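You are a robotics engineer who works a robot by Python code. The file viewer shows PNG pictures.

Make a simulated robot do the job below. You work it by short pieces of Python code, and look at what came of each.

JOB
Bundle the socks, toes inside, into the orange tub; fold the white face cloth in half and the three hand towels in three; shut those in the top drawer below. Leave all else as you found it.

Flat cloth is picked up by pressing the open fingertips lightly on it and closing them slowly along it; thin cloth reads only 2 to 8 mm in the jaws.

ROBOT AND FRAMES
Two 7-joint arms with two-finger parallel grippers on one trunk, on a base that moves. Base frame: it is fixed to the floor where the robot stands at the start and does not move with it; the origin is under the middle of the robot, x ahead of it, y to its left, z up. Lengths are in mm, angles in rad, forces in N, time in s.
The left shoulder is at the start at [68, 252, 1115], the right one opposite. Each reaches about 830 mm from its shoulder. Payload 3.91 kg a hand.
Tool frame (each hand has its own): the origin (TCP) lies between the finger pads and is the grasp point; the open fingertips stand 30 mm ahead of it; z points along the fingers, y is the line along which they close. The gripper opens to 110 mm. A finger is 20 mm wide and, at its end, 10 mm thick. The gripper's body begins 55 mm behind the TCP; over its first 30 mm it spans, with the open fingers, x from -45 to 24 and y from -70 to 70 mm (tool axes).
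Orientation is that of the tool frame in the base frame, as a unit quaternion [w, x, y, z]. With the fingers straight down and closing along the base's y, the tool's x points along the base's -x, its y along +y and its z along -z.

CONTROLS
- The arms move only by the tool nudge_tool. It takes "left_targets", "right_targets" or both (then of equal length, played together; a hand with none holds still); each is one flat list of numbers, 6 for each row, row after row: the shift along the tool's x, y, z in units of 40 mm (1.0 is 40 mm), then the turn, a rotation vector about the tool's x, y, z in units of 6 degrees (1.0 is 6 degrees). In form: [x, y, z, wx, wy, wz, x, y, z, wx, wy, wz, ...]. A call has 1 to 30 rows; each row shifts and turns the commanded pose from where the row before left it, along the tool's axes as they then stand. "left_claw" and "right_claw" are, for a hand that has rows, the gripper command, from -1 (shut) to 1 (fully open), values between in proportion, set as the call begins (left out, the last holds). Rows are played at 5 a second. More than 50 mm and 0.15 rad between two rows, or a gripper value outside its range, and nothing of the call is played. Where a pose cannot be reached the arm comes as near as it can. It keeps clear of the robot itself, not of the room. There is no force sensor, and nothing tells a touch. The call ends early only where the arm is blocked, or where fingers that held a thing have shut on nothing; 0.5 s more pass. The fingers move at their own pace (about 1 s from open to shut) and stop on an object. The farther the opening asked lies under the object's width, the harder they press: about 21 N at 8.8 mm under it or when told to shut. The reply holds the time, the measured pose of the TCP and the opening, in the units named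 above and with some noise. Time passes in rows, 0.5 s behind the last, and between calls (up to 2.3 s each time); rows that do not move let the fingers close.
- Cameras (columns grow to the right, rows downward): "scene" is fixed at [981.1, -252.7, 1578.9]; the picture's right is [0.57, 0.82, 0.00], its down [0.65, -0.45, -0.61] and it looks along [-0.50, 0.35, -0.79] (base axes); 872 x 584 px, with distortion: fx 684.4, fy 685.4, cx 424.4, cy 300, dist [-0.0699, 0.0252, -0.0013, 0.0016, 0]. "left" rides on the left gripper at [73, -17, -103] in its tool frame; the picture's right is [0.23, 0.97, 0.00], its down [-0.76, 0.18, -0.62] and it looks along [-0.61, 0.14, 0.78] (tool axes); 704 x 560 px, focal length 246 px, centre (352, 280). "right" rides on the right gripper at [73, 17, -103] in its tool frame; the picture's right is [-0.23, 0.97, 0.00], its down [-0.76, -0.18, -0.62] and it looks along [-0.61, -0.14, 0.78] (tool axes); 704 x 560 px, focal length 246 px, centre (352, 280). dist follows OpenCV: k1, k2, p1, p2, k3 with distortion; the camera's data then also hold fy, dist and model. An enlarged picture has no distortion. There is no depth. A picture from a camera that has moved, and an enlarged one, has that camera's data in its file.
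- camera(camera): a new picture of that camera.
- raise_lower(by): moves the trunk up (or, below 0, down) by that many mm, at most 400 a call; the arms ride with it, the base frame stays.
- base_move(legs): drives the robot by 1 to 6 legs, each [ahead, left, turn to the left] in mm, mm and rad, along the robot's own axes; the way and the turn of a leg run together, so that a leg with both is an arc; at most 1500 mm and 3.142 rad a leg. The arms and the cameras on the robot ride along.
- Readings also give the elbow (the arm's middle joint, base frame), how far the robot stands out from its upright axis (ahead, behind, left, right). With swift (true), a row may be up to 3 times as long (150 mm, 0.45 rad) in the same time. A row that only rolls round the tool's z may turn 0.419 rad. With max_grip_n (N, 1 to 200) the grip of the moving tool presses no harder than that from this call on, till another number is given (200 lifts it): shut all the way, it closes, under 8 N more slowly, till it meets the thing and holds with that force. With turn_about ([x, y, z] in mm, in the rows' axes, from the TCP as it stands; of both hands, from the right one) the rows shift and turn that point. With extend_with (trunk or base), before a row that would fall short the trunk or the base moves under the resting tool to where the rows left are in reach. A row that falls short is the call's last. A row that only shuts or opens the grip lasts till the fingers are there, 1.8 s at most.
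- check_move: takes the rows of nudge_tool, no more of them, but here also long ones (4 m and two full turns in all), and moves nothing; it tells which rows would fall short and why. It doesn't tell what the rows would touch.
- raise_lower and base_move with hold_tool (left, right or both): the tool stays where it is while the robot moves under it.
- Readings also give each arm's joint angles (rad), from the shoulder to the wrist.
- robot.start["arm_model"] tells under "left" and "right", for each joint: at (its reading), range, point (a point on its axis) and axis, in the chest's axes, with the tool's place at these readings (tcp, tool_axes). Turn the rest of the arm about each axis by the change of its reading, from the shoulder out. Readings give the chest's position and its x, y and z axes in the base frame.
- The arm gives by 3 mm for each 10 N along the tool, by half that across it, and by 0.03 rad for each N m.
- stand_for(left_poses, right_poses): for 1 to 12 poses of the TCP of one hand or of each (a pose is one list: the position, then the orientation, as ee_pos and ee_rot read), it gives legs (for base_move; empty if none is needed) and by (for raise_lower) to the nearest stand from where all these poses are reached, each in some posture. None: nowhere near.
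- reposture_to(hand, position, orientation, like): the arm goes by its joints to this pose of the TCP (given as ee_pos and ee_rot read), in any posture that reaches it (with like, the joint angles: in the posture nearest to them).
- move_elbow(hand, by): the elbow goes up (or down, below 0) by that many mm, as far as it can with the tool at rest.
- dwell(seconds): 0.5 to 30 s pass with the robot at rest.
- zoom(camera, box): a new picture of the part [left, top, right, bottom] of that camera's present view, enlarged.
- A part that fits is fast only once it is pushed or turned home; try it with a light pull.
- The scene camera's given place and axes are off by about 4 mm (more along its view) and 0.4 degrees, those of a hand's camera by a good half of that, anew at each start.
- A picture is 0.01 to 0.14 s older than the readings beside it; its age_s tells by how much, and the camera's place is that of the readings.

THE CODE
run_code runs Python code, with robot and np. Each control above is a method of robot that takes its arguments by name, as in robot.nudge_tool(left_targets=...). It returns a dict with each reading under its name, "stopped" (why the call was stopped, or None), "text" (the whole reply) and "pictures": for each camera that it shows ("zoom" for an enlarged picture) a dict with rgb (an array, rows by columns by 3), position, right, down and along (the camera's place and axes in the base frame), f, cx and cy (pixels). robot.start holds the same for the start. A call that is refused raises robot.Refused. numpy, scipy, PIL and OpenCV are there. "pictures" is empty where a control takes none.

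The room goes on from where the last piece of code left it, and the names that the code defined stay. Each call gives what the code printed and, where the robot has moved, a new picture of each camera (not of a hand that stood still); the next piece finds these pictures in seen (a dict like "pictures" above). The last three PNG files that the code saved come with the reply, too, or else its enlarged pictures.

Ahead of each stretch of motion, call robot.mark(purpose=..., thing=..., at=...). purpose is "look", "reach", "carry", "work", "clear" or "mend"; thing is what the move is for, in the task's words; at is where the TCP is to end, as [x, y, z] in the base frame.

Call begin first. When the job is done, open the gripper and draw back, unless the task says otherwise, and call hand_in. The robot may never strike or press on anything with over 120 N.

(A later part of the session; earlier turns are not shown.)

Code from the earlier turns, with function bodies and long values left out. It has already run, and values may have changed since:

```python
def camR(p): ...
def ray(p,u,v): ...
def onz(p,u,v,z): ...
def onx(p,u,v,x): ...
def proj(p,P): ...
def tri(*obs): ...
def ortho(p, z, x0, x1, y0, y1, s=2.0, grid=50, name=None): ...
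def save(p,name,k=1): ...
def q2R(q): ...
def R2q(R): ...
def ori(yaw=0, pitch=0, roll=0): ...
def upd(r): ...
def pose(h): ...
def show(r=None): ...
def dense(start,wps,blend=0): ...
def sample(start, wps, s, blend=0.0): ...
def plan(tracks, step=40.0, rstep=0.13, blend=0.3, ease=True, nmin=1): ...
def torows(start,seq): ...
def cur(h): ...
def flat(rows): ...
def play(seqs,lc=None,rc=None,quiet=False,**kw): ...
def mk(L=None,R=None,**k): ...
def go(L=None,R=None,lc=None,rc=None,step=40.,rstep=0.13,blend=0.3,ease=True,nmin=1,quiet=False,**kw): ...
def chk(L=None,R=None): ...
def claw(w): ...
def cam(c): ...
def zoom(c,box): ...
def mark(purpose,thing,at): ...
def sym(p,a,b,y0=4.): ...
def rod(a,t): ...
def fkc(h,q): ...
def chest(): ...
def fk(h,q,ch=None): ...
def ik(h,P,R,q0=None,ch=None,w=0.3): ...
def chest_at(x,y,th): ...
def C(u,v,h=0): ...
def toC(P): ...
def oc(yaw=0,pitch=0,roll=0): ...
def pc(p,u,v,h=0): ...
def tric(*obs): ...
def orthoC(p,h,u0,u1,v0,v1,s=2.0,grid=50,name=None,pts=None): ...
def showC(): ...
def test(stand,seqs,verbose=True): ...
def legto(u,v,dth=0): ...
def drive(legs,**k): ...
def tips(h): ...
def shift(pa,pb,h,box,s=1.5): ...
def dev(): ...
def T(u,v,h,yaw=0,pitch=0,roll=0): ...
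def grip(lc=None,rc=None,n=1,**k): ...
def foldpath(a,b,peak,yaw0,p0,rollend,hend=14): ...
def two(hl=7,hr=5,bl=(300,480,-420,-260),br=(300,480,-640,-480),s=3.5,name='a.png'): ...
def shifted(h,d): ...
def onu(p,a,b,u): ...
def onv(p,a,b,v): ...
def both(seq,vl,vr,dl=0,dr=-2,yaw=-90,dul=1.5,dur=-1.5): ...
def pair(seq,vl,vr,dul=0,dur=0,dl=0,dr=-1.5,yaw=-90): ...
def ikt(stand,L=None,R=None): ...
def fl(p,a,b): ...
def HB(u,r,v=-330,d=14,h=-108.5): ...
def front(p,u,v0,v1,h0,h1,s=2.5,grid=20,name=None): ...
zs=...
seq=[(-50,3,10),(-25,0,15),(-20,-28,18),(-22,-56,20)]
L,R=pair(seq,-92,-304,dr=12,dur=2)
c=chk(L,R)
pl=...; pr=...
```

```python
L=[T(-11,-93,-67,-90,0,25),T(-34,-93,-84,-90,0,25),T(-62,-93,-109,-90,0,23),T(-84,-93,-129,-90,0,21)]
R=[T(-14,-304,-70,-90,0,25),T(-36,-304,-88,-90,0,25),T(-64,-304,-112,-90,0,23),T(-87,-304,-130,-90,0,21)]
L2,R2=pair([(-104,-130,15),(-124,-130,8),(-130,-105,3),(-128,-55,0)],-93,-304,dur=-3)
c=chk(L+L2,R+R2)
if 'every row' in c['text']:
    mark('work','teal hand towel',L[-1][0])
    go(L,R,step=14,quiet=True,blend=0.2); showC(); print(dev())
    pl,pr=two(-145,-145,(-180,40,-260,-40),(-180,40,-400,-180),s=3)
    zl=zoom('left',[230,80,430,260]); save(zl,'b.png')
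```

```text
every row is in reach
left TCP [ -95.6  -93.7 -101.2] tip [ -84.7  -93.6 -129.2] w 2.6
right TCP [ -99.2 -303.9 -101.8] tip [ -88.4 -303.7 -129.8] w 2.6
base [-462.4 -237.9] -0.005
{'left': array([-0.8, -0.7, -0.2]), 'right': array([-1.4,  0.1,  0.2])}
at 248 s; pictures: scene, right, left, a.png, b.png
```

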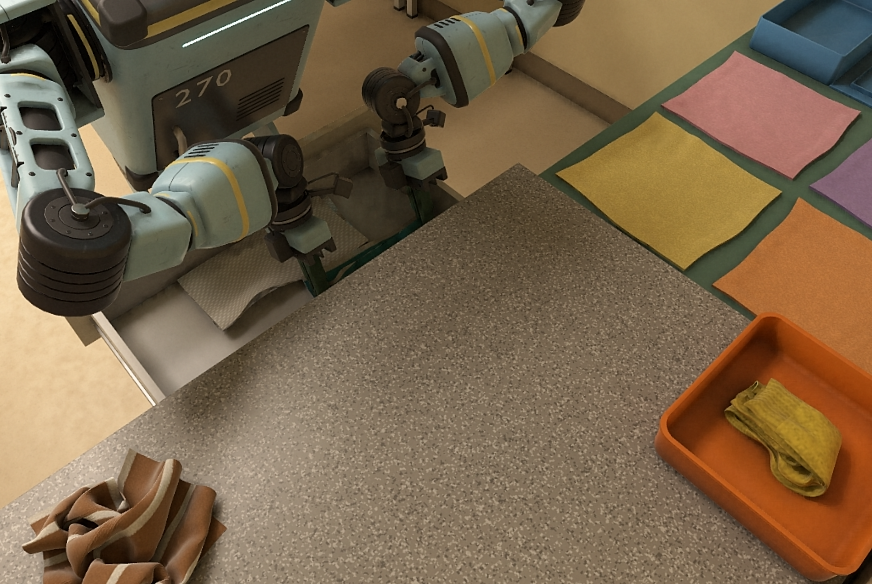

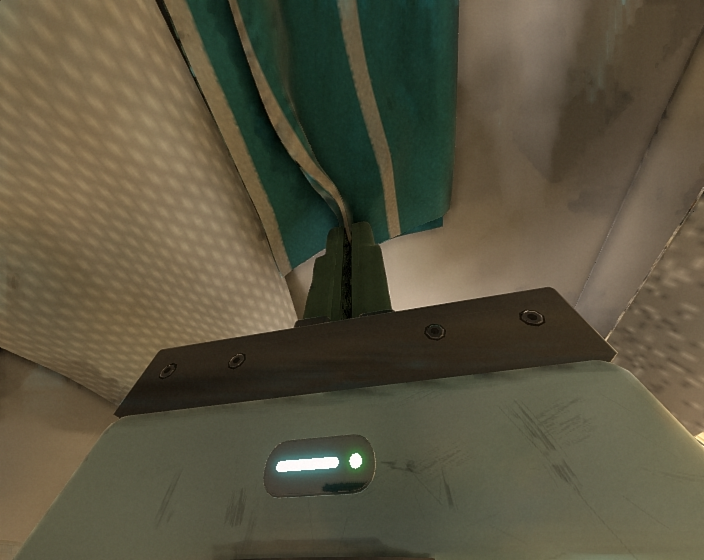

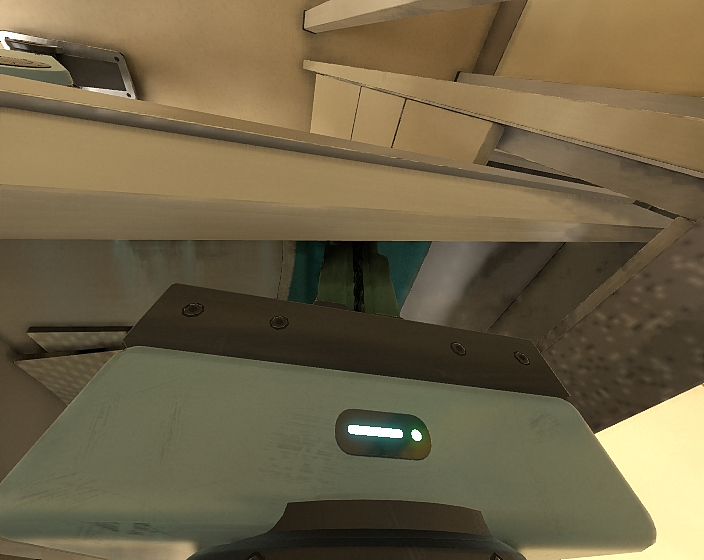

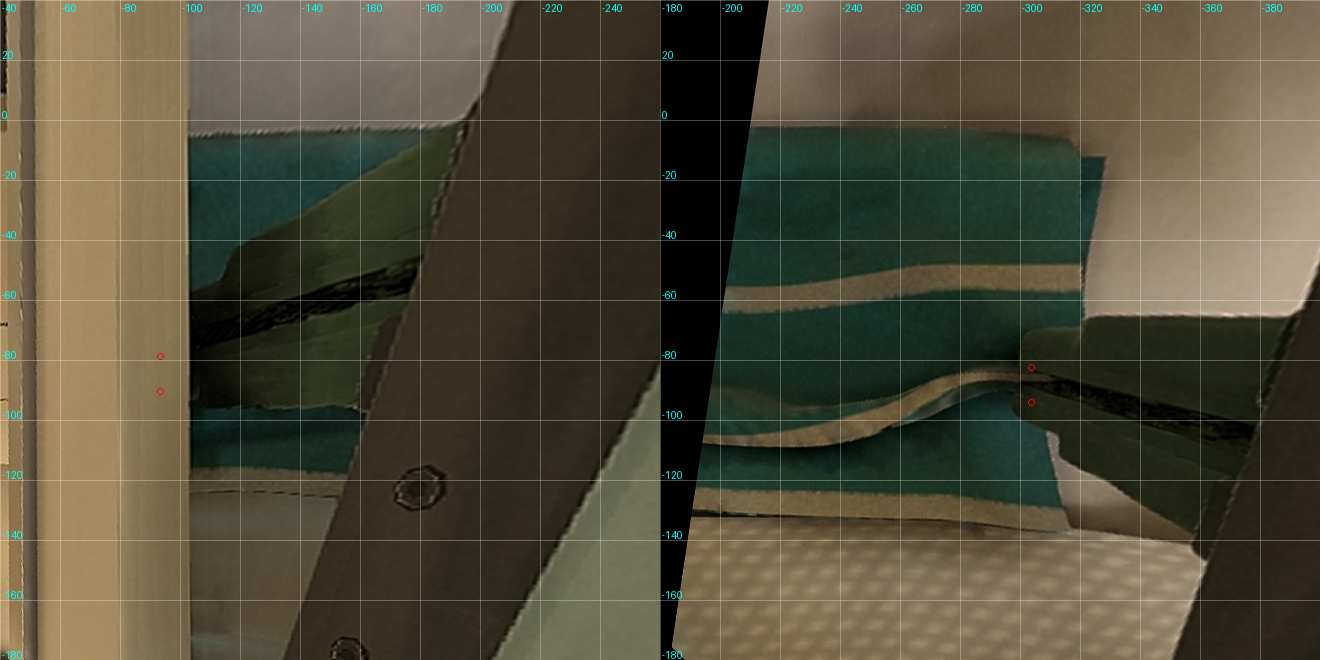

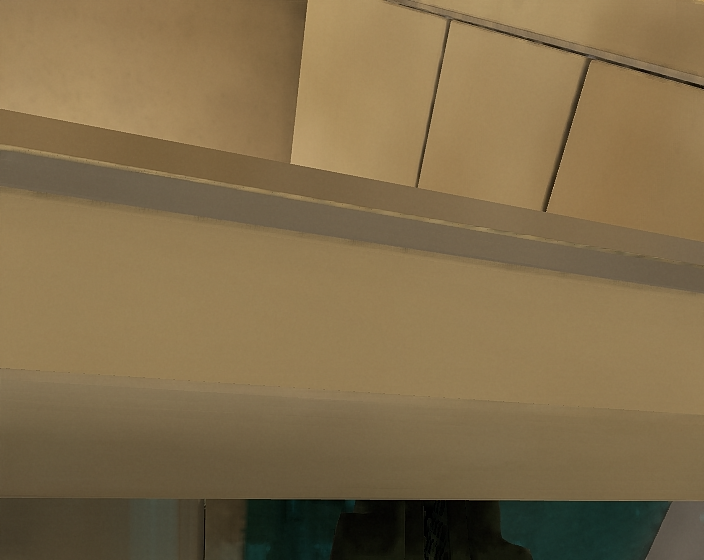

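```python
L2,R2=pair([(-101,-130,16),(-120,-129,9),(-126,-105,4),(-115,-30,0)],-93,-304,dur=-3,dr=0)
mark('clear','teal hand towel',L2[-1][0])
go(L2,R2,lc=claw(32),rc=claw(32),step=14,ease=False,quiet=True,max_grip_n=200); showC()
pl,pr=two(-145,-145,(-180,40,-260,-40),(-180,40,-400,-180),s=3)
```

```text
left TCP [-115.9  -93.5    0.5] tip [-115.9  -93.4  -29.5] w 31.7
right TCP [-119.6 -303.7    0. ] tip [-119.5 -303.7  -30. ] w 31.7
base [-462.3 -237.9] -0.005
at 251 s; pictures: scene, right, left, a.png
```

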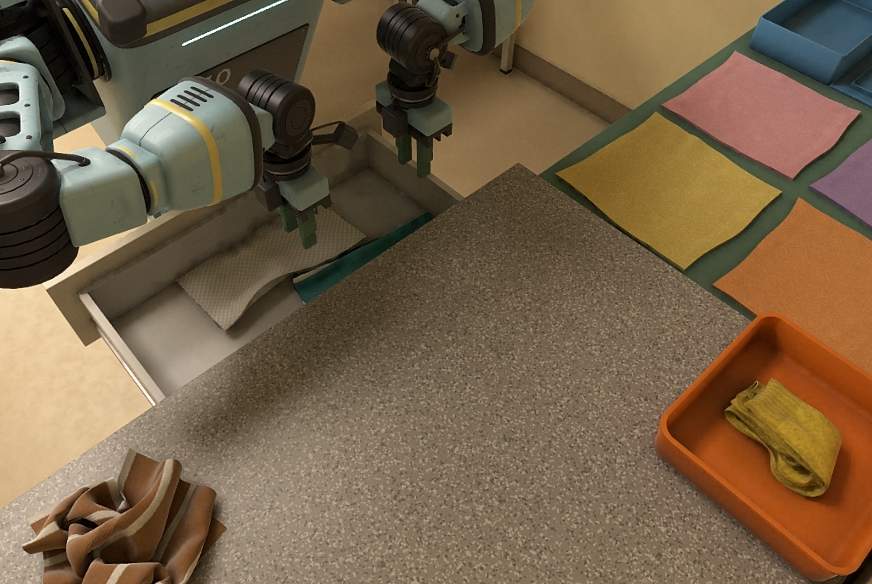

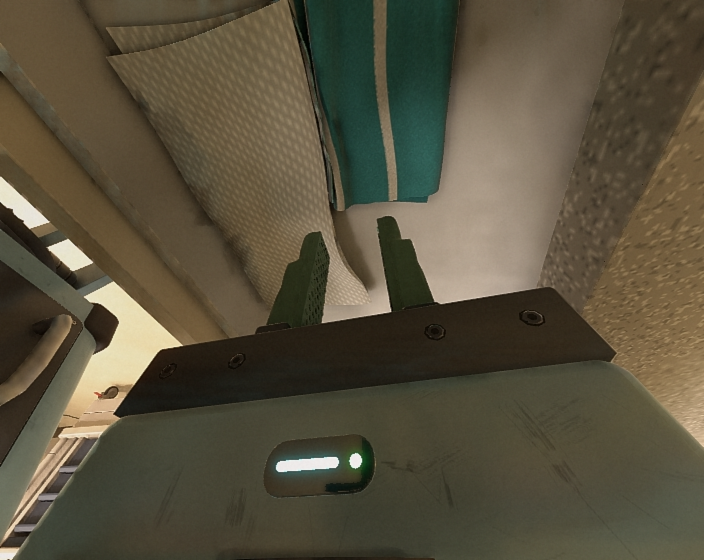

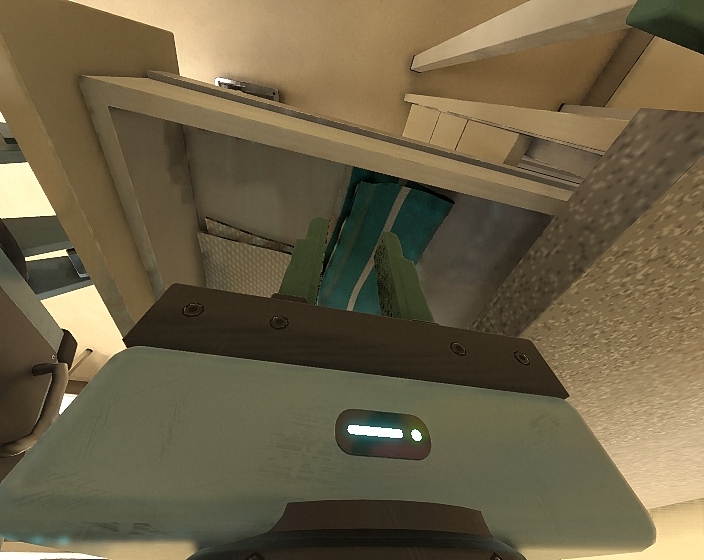

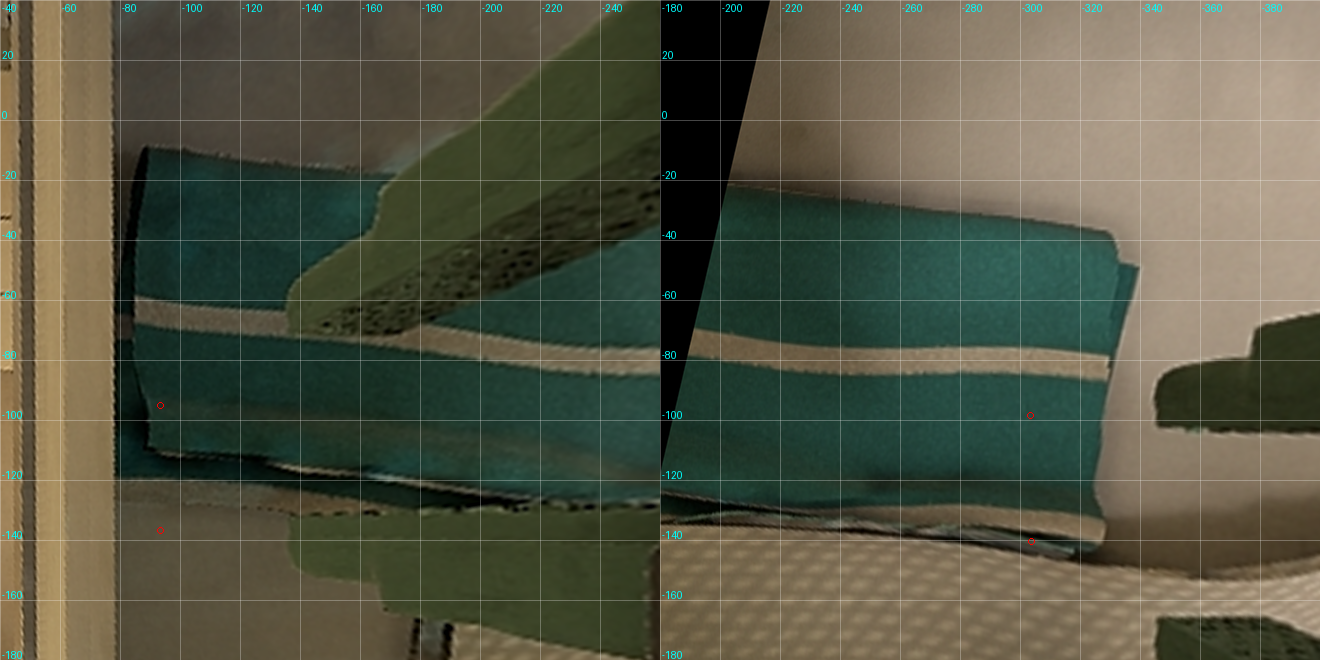

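```python
zr=zoom('right',[260,0,480,240]); save(zr,'a.png')
zl=zoom('left',[290,150,470,310]); save(zl,'c.png')
zs=zoom('scene',[270,200,450,320]); save(zs,'b.png')
```

```text
at 251 s; pictures: a.png, c.png, b.png
```

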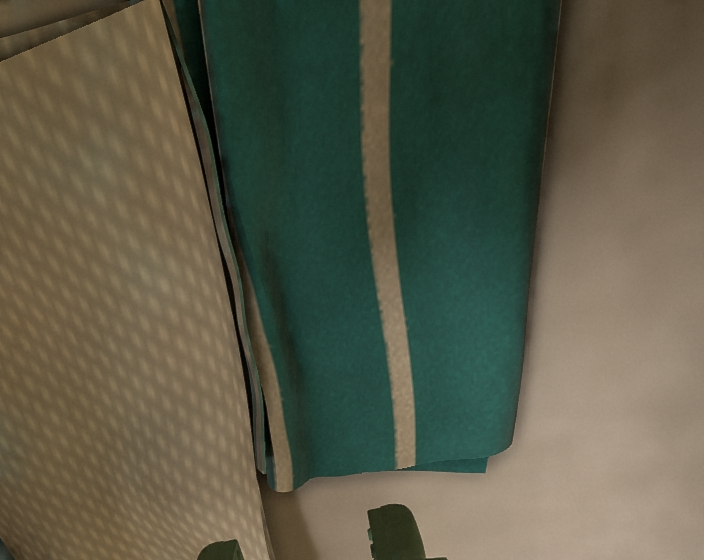

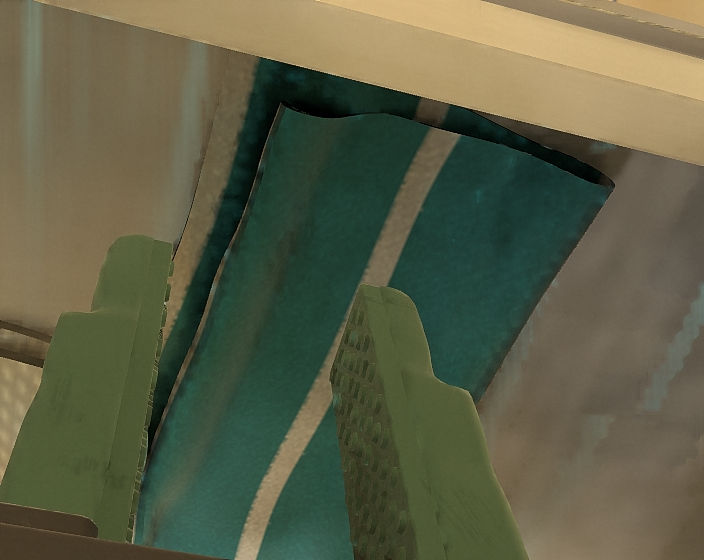

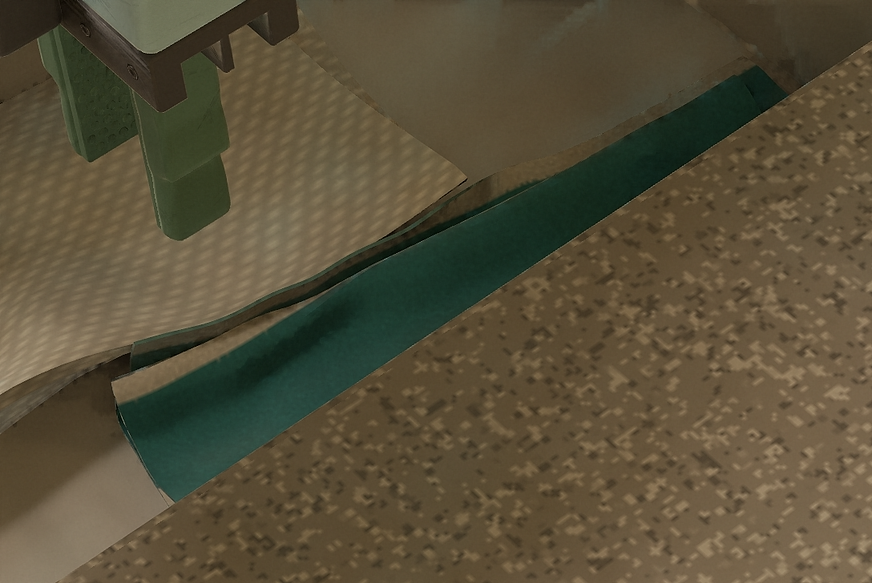

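```python
R=[T(-92,-308,-115,-90,0,18),T(-88,-308,-138,-90,0,21)]
mark('mend','teal hand towel',T(-55,-308,-143,-90,0,21)[0])
go(R=R,rc=claw(4),step=25,quiet=True); d0=dev()['right']; print(d0)
h=-138
while h>-149:
    h-=2.5; go(R=[T(-88,-308,h,-90,0,21)],quiet=True); d=dev()['right']; print(h,d)
    if d[2]-d0[2]>0.7: break
showC()
pr=cam('right'); orthoC(pr,-145,-180,40,-400,-180,s=3,grid=20,pts=tips('right'),name='a.png');
```

```text
[-1.3  0.2 -0.3]
-140.5 [-1.7  0.3  0.3]
-143.0 [-1.7  0.5  1.5]
left TCP [-1.163e+02 -9.380e+01  1.000e-01] tip [-116.2  -93.8  -29.9] w 31.7
right TCP [-100.4 -307.5 -113.5] tip [ -89.6 -307.5 -141.5] w 2.9
base [-462.4 -237.9] -0.005
at 253 s; pictures: scene, right, a.png
```

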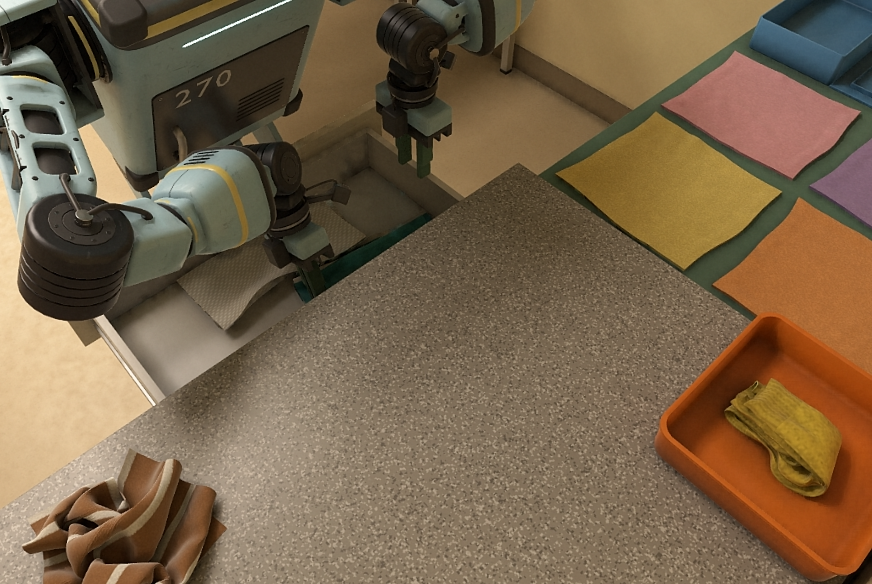

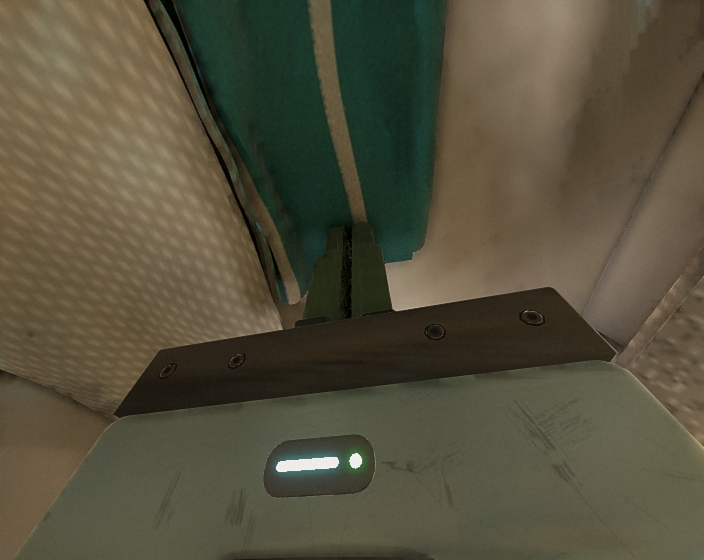

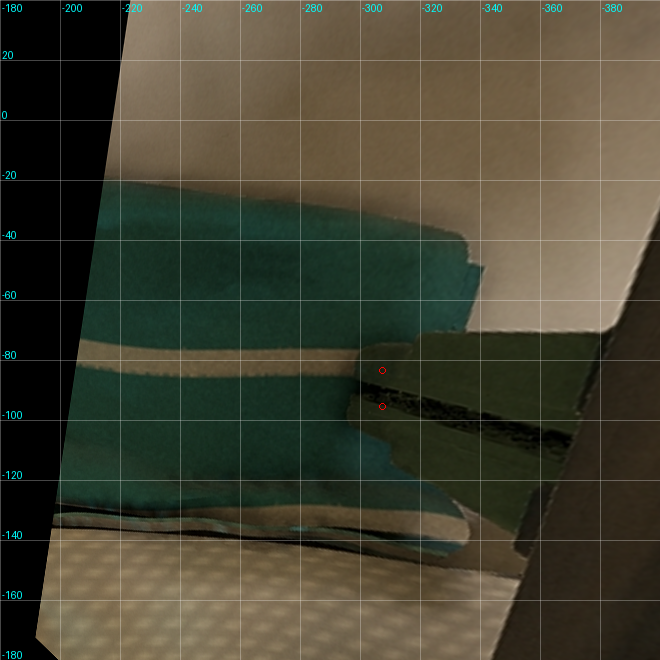

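```python
go(R=[T(-70,-307,-142,-90,0,21)],step=6,quiet=True); print(dev())
pr=cam('right'); orthoC(pr,-145,-180,40,-400,-180,s=3,grid=20,pts=tips('right'),name='a.png');
```

```text
{'left': array([-1.2, -1. ,  0.1]), 'right': array([-1.8, -0.1,  0.9])}
at 255 s; pictures: scene, right, a.png
```

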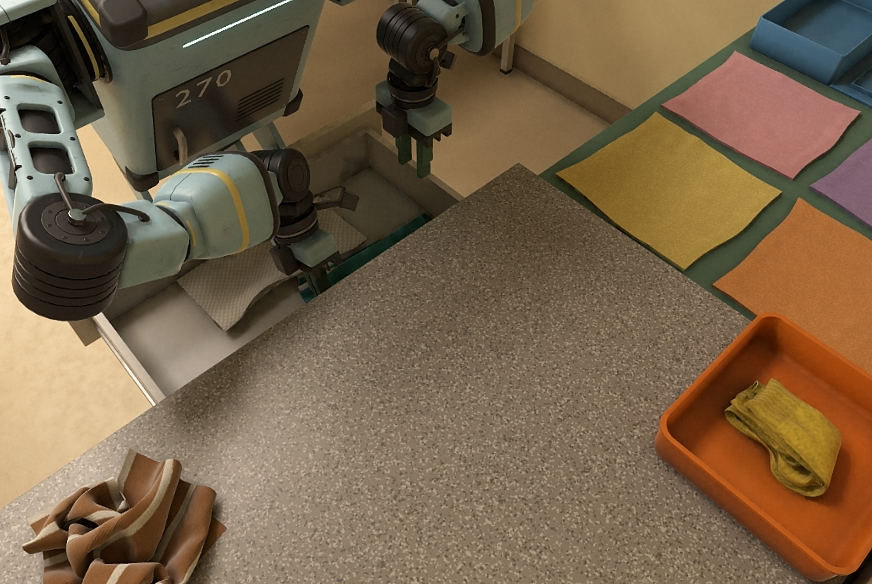

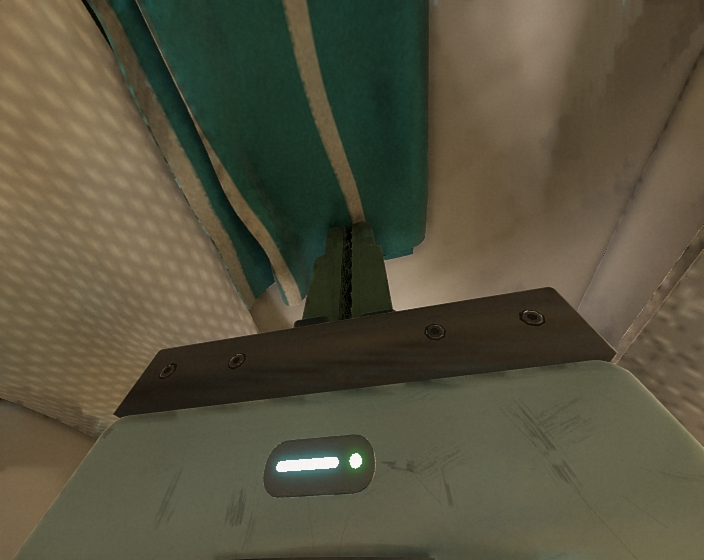

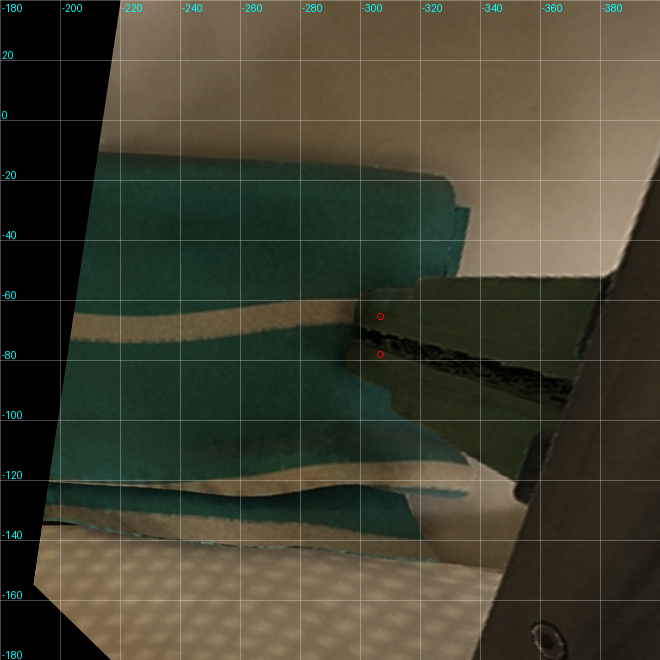

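```python
go(R=[T(-52,-305,-142,-90,0,22)],step=6,quiet=True)
mark('clear','teal hand towel',T(-95,-305,-70,-90,0,8)[0])
go(R=[T(-60,-305,-118,-90,0,20),T(-95,-305,-70,-90,0,8)],step=25,quiet=True)
pl,pr=two(-145,-145,(-180,40,-260,-40),(-180,40,-400,-180),s=3)
zs=zoom('scene',[270,200,450,320]); save(zs,'b.png')
```

```text
at 257 s; pictures: scene, right, a.png, b.png
```

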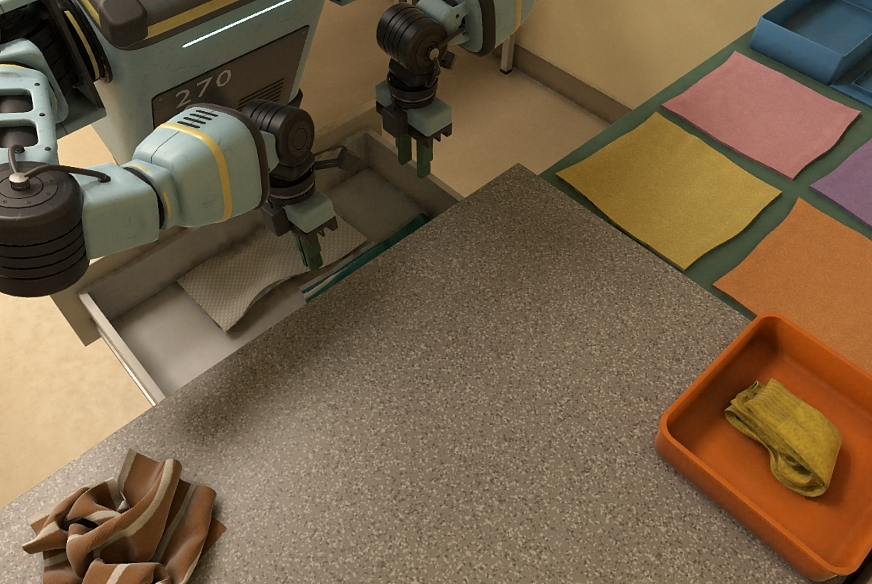

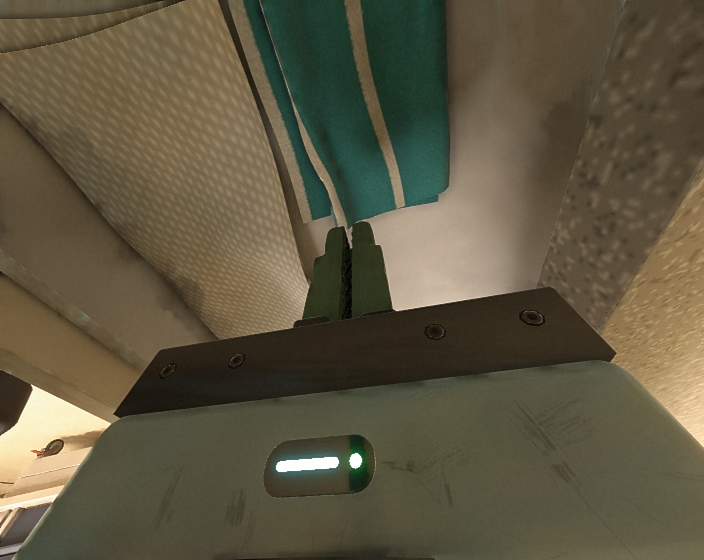

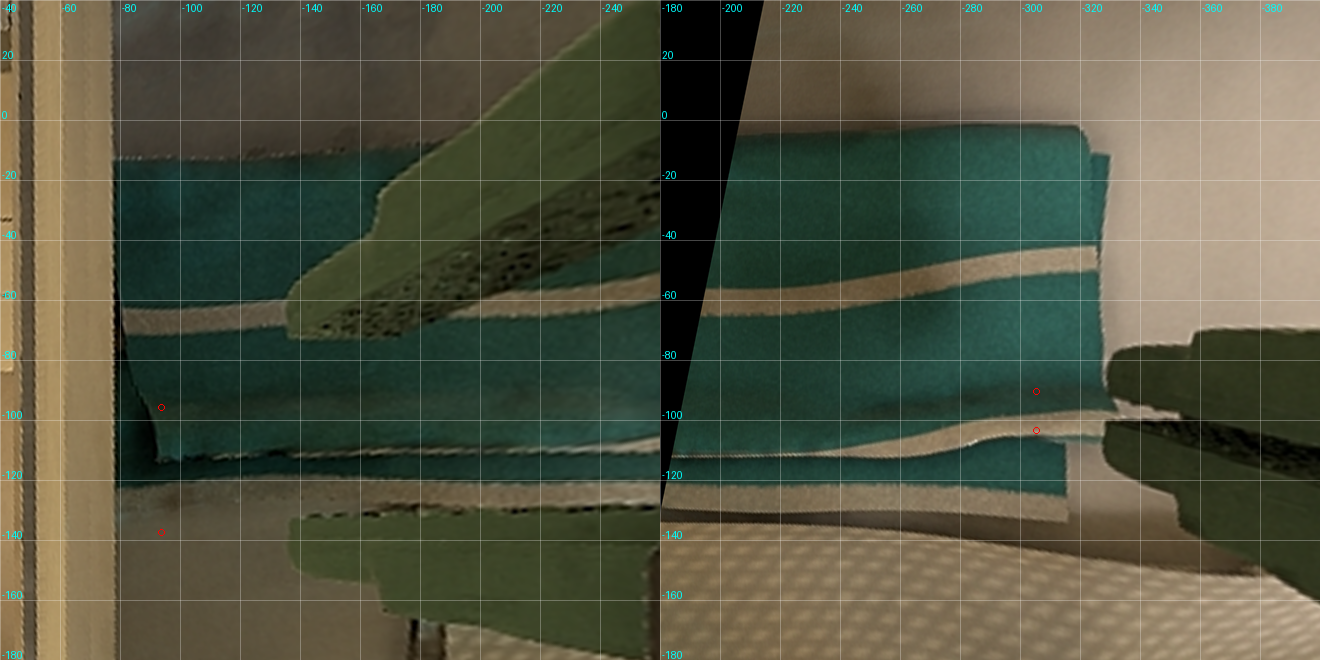

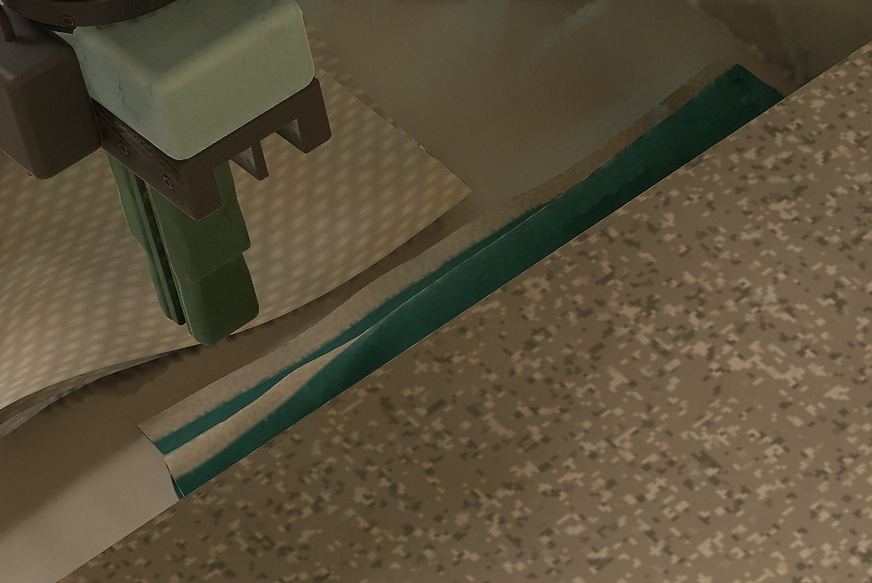

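```python
zb=zoom('scene',[0,430,240,584]); save(zb,'a.png',1.3)
orthoC(zb,10,0,260,-830,-570,s=4,grid=20,name='b.png');
```

```text
at 257 s; pictures: a.png, b.png
```

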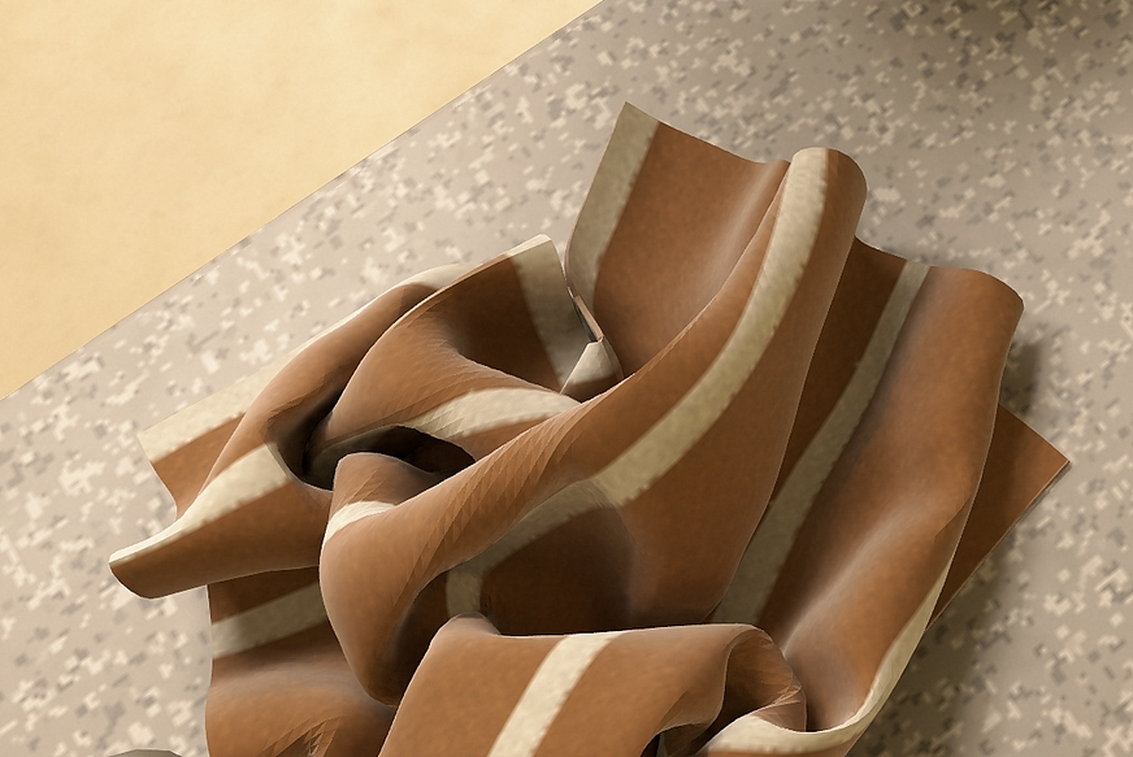

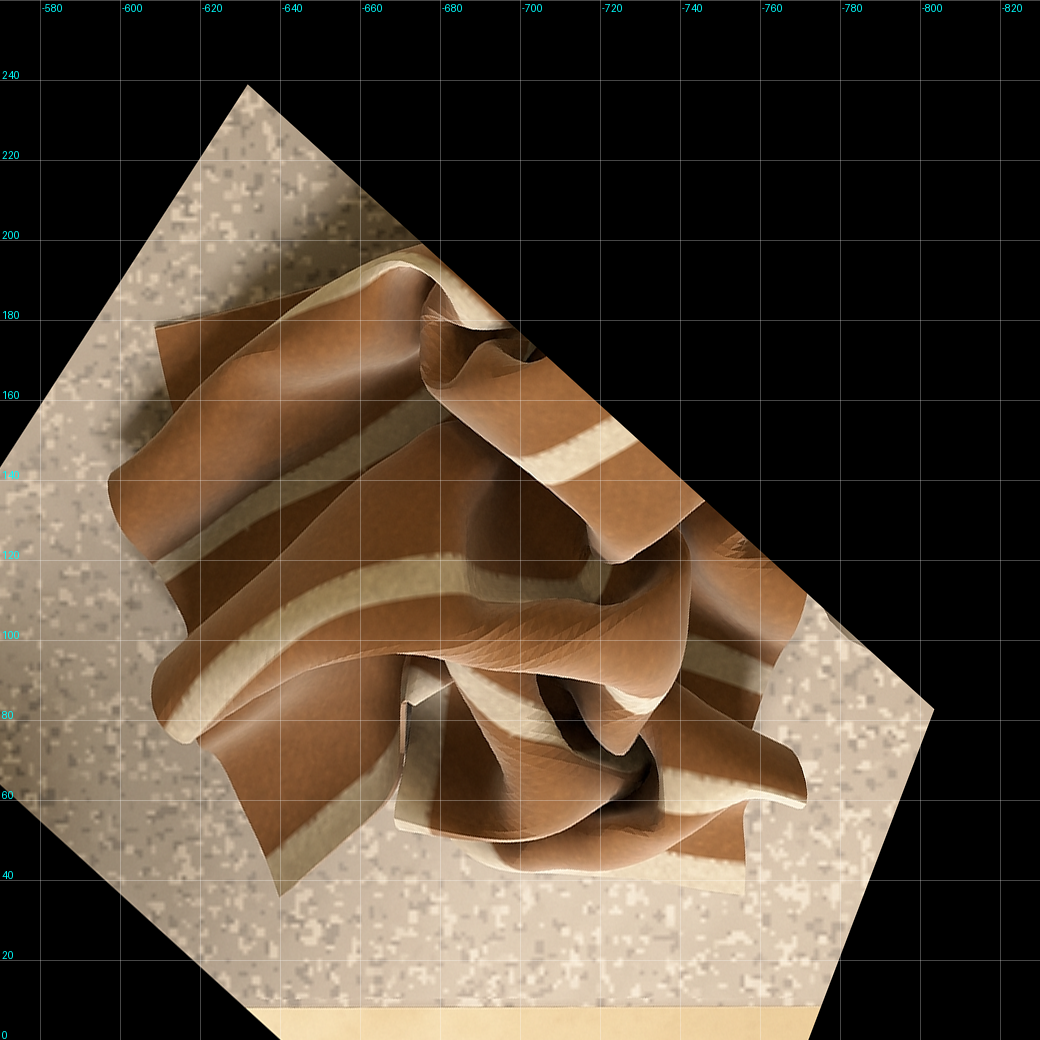

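```python
du,dv=-455+462.4,-500+237.9
L=[T(-95,-120,50,-90,0,0),T(45-du,-535-dv,85,-80,5,0)]
R=[T(-90,-330,40,-90,0,0),T(42-du,-745-dv,70,-95,0,0)]
c=chk(L,R)
if 'every row' in c['text']:
    mark('reach','brown hand towel',C(42,-745,100))
    go(L,R,lc=claw(60),rc=claw(60),quiet=True)
    drive([legto(-455,-500)])
    zr=zoom('right',[200,0,560,286]); save(zr,'a.png',1.4)
```

```text
every row is in reach
None
left TCP [  43.8 -533.4  115.2] tip [  44.4 -536.    85.3] w 59.6
right TCP [  41.1 -745.5   99.9] tip [  41.1 -745.4   69.9] w 59.6
base [-456.8 -501.7] -0.002
[96.6, -259.7, 1124.7] [550.0, 300.0, 340.0, 550.0]
at 262 s; pictures: scene, right, left, a.png
```

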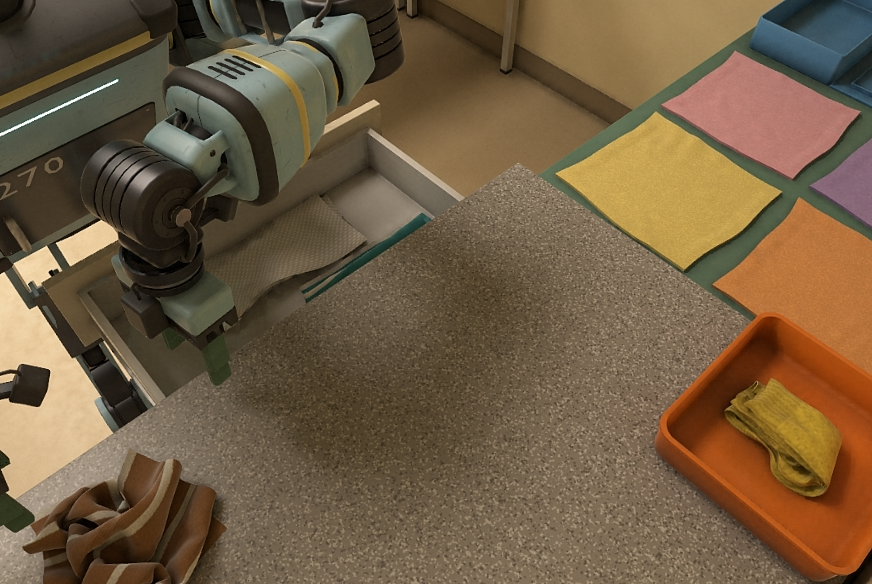

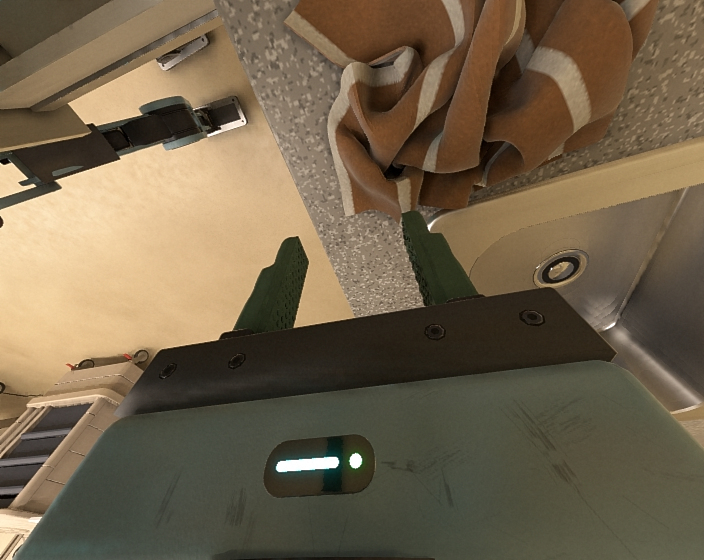

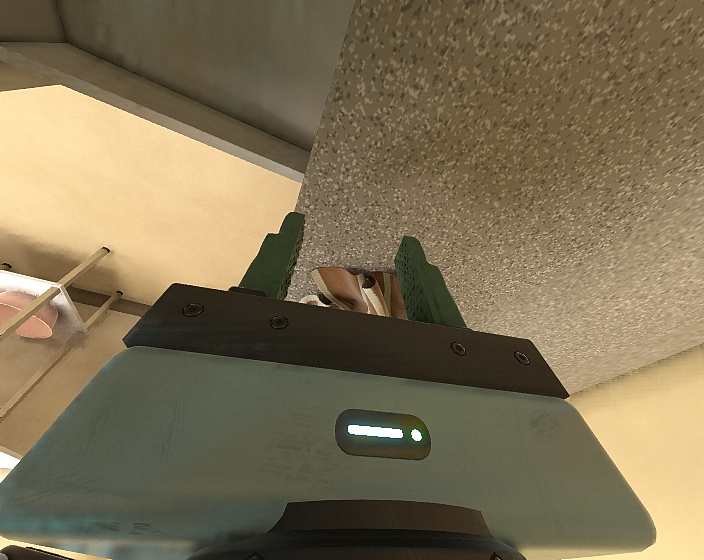

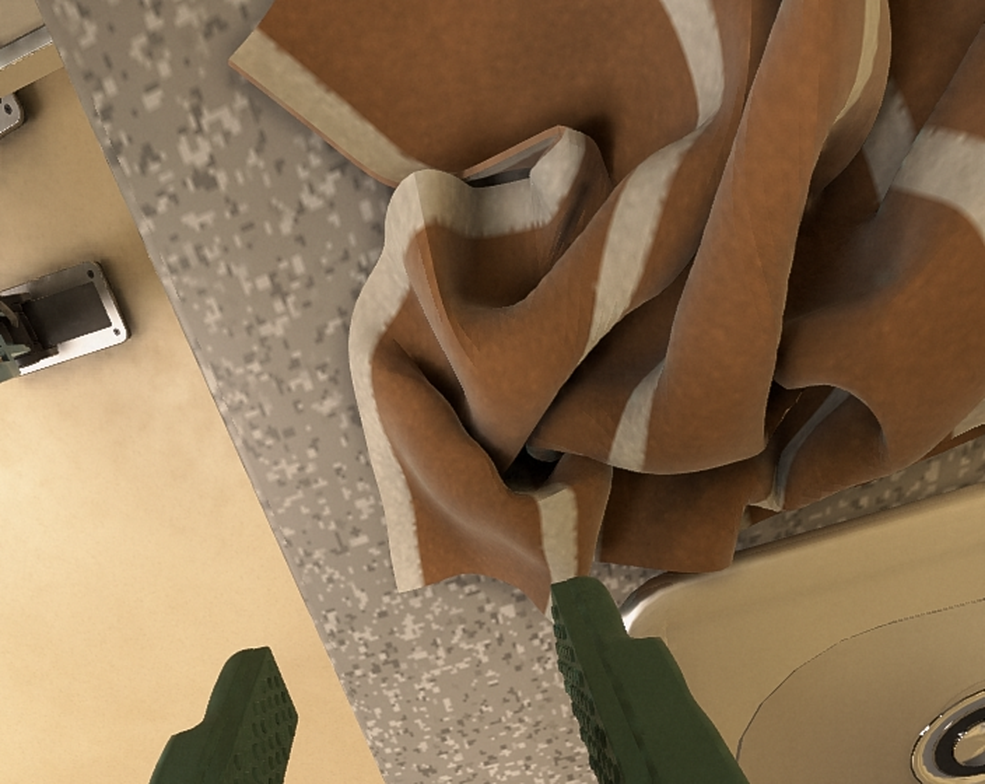

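```python
k=1.4;m=1.3
print('Rcorner',tric((zr,398/k,591/k),(zb,138/m,432/m)))
print('Lcorner',tric((zr,231/k,64/k),(zb,626/m,101/m)))
print('foldtop',tric((zr,550/k,613/k),(zb,109/m,556/m)))
print('foldstripe in',tric((zr,540/k,497/k),(zb,270/m,445/m)))
print('valley',pc(zr,465/k,573/k,3),pc(zr,500/k,582/k,8))
orthoC(zr,4,0,140,-800,-620,s=6,grid=10,name='a.png');
```

```text
Rcorner (array([  31.5, -756.4,    2.9]), [0.7, 0.7])
Lcorner (array([  37.6, -638.6,   13.6]), [1.2, 1.2])
foldtop (array([  73.6, -763.8,   33.2]), [1.8, 1.8])
foldstripe in (array([  76.9, -729.4,   39.5]), [0.8, 0.8])
valley [  53.41474034 -756.38614004    3.        ] [  63.08259208 -760.27730106    8.        ]
at 262 s; pictures: a.png
```

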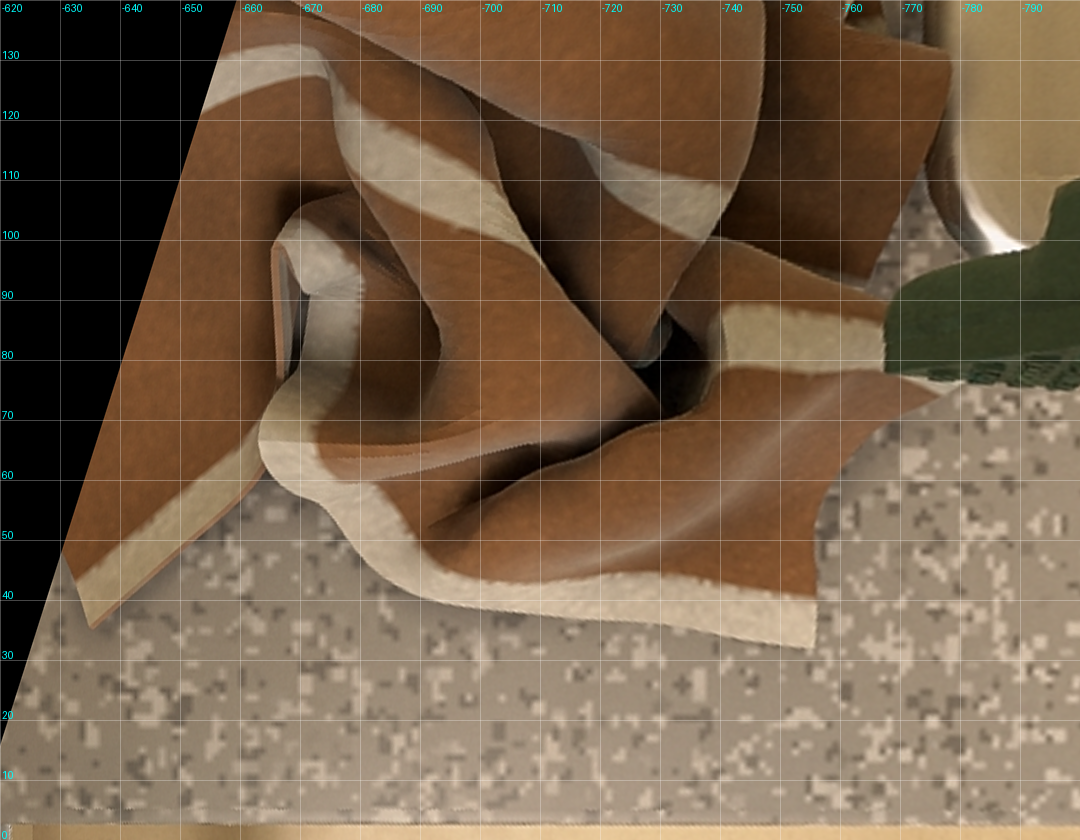

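```python
zl=zoom('left',[285,240,425,340]); save(zl,'a.png',1.3)
zr2=zoom('right',[380,0,680,240]); save(zr2,'b.png',1.3)
```

```text
at 262 s; pictures: a.png, b.png
```

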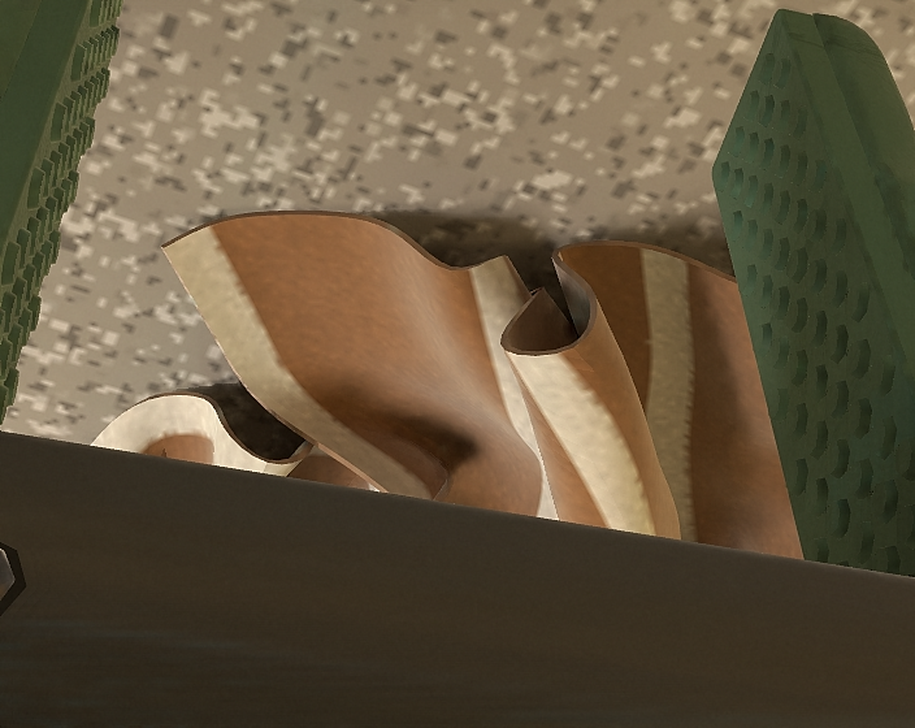

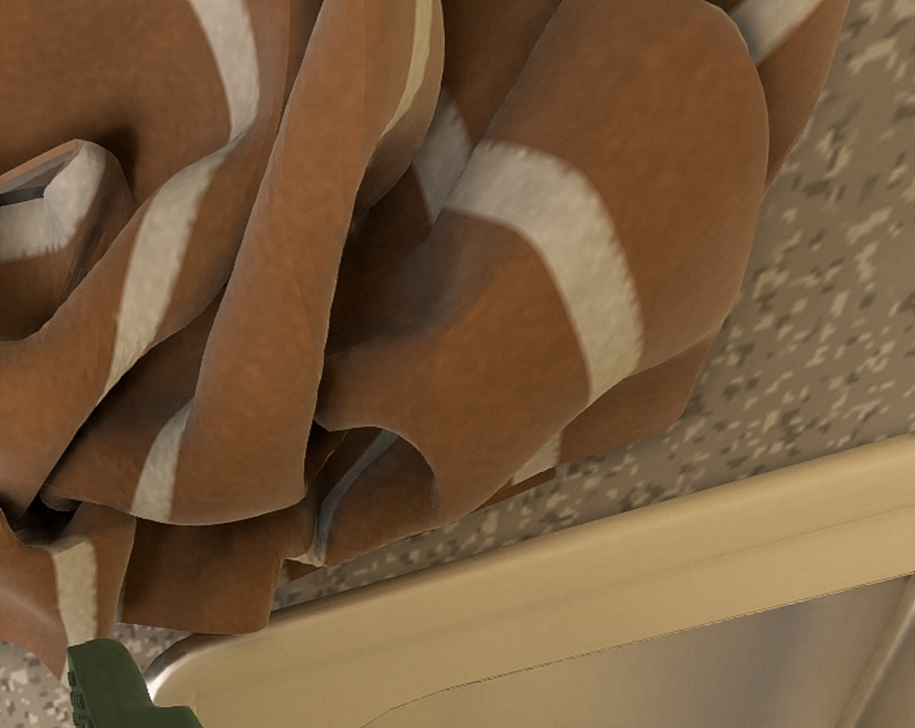

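```python
m=1.3
def t2(a,b): return tric((zl,a[0]/m,a[1]/m),(zb,b[0]/m,b[1]/m))
print('corner',t2((162,246),(626,101)))
print('hem in',t2((213,224),(658,122)))
print('s2 near',t2((503,347),(793,156)))
print('s2 far',t2((548,354),(829,150)))
print('far shoulder',t2((594,305),(866,185)))
print('s3 near',t2((644,246),(907,261)),'s3 far',t2((687,259),(929,267)))
for h in(3,10,15): print(h,pc(zl,472/m,267/m,h),pc(zl,505/m,257/m,h),pc(zl,540/m,289/m,h),pc(zl,556/m,252/m,h),pc(zl,380/m,218/m,h))
print('right s2',pc(zb,212/m,622/m,3),pc(zb,213/m,657/m,3), pc(zr2,120/m,622/m,3),pc(zr2,268/m,630/m,3))
print(tric((zr2,120/m,622/m),(zb,208/m,700/m)))
```

```text
corner (array([  37. , -639.6,   11.4]), [0.2, 0.2])
hem in (array([  43.9, -636.5,    6.2]), [0.7, 0.7])
s2 near (array([  89. , -617.5,   33.7]), [0.4, 0.4])
s2 far (array([  94.7, -611.5,   37.6]), [0.6, 0.6])
far shoulder (array([ 101.6, -609.1,   26.5]), [0.0, 0.0])
s3 near (array([ 112.7, -610.8,    6. ]), [0.6, 0.6]) s3 far (array([ 119.1, -608. ,    9.3]), [0.6, 0.6])
3 [  89.39505183 -629.30001802    3.        ] [  93.65861134 -624.77016454    3.        ] [ 102.57652008 -629.13787898    3.        ] [ 101.22559717 -620.053994      3.        ] [  70.40241605 -625.45348673    3.        ]
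10 [  86.75316524 -623.45775867   10.        ] [  90.87310147 -619.0804989    10.        ] [  99.49059943 -623.30108148   10.        ] [  98.18518402 -614.5231984    10.        ] [  68.40031988 -619.74080254   10.        ]
15 [  84.86610339 -619.28471627   15.        ] [  88.88345157 -615.01645202   15.        ] [  97.28637039 -619.13194041   15.        ] [  96.01346035 -610.57263012   15.        ] [  66.9702512  -615.66031383   15.        ]
right s2 [  81.71656835 -761.82879958    3.        ] [  88.83961667 -764.63773617    3.        ] [  93.30646224 -765.20916523    3.        ] [ 132.16969446 -779.93150324    3.        ]
(array([  93.9, -769.2,   -2.8]), [1.2, 1.2])
at 262 s; pictures: none, as the robot has not moved
```

```python
L=[T(90,-600,75,-58,6,0),T(102,-623,50,-50,6,0),T(102,-624,14,-50,6,0)]
R=[T(12,-795,50,-92,-4,0),T(5,-805,45,-90,-5,0),T(5,-805,42,-90,-5,0)]
c=chk(L,R)
if 'every row' in c['text']:
    mark('reach','brown hand towel',L[-1][0])
    go(L,R,lc=claw(40),rc=claw(68),step=25,quiet=True); showC(); print(dev())
    zl=zoom('left',[250,130,460,300]); save(zl,'a.png',1.3)
    zb2=zoom('scene',[0,400,260,584]); save(zb2,'b.png',1.2)
```

```text
every row is in reach
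left TCP [  99.5 -622.3   44. ] tip [ 101.5 -624.6   14.2] w 39.6
right TCP [   4.8 -808.3   71.7] tip [   4.8 -805.7   41.8] w 67.5
base [-456.9 -501.9] -0.002
{'left': array([-0.5, -0.7,  0.2]), 'right': array([-0.2, -0.7, -0.2])}
at 264 s; pictures: scene, right, left, a.png, b.png
```

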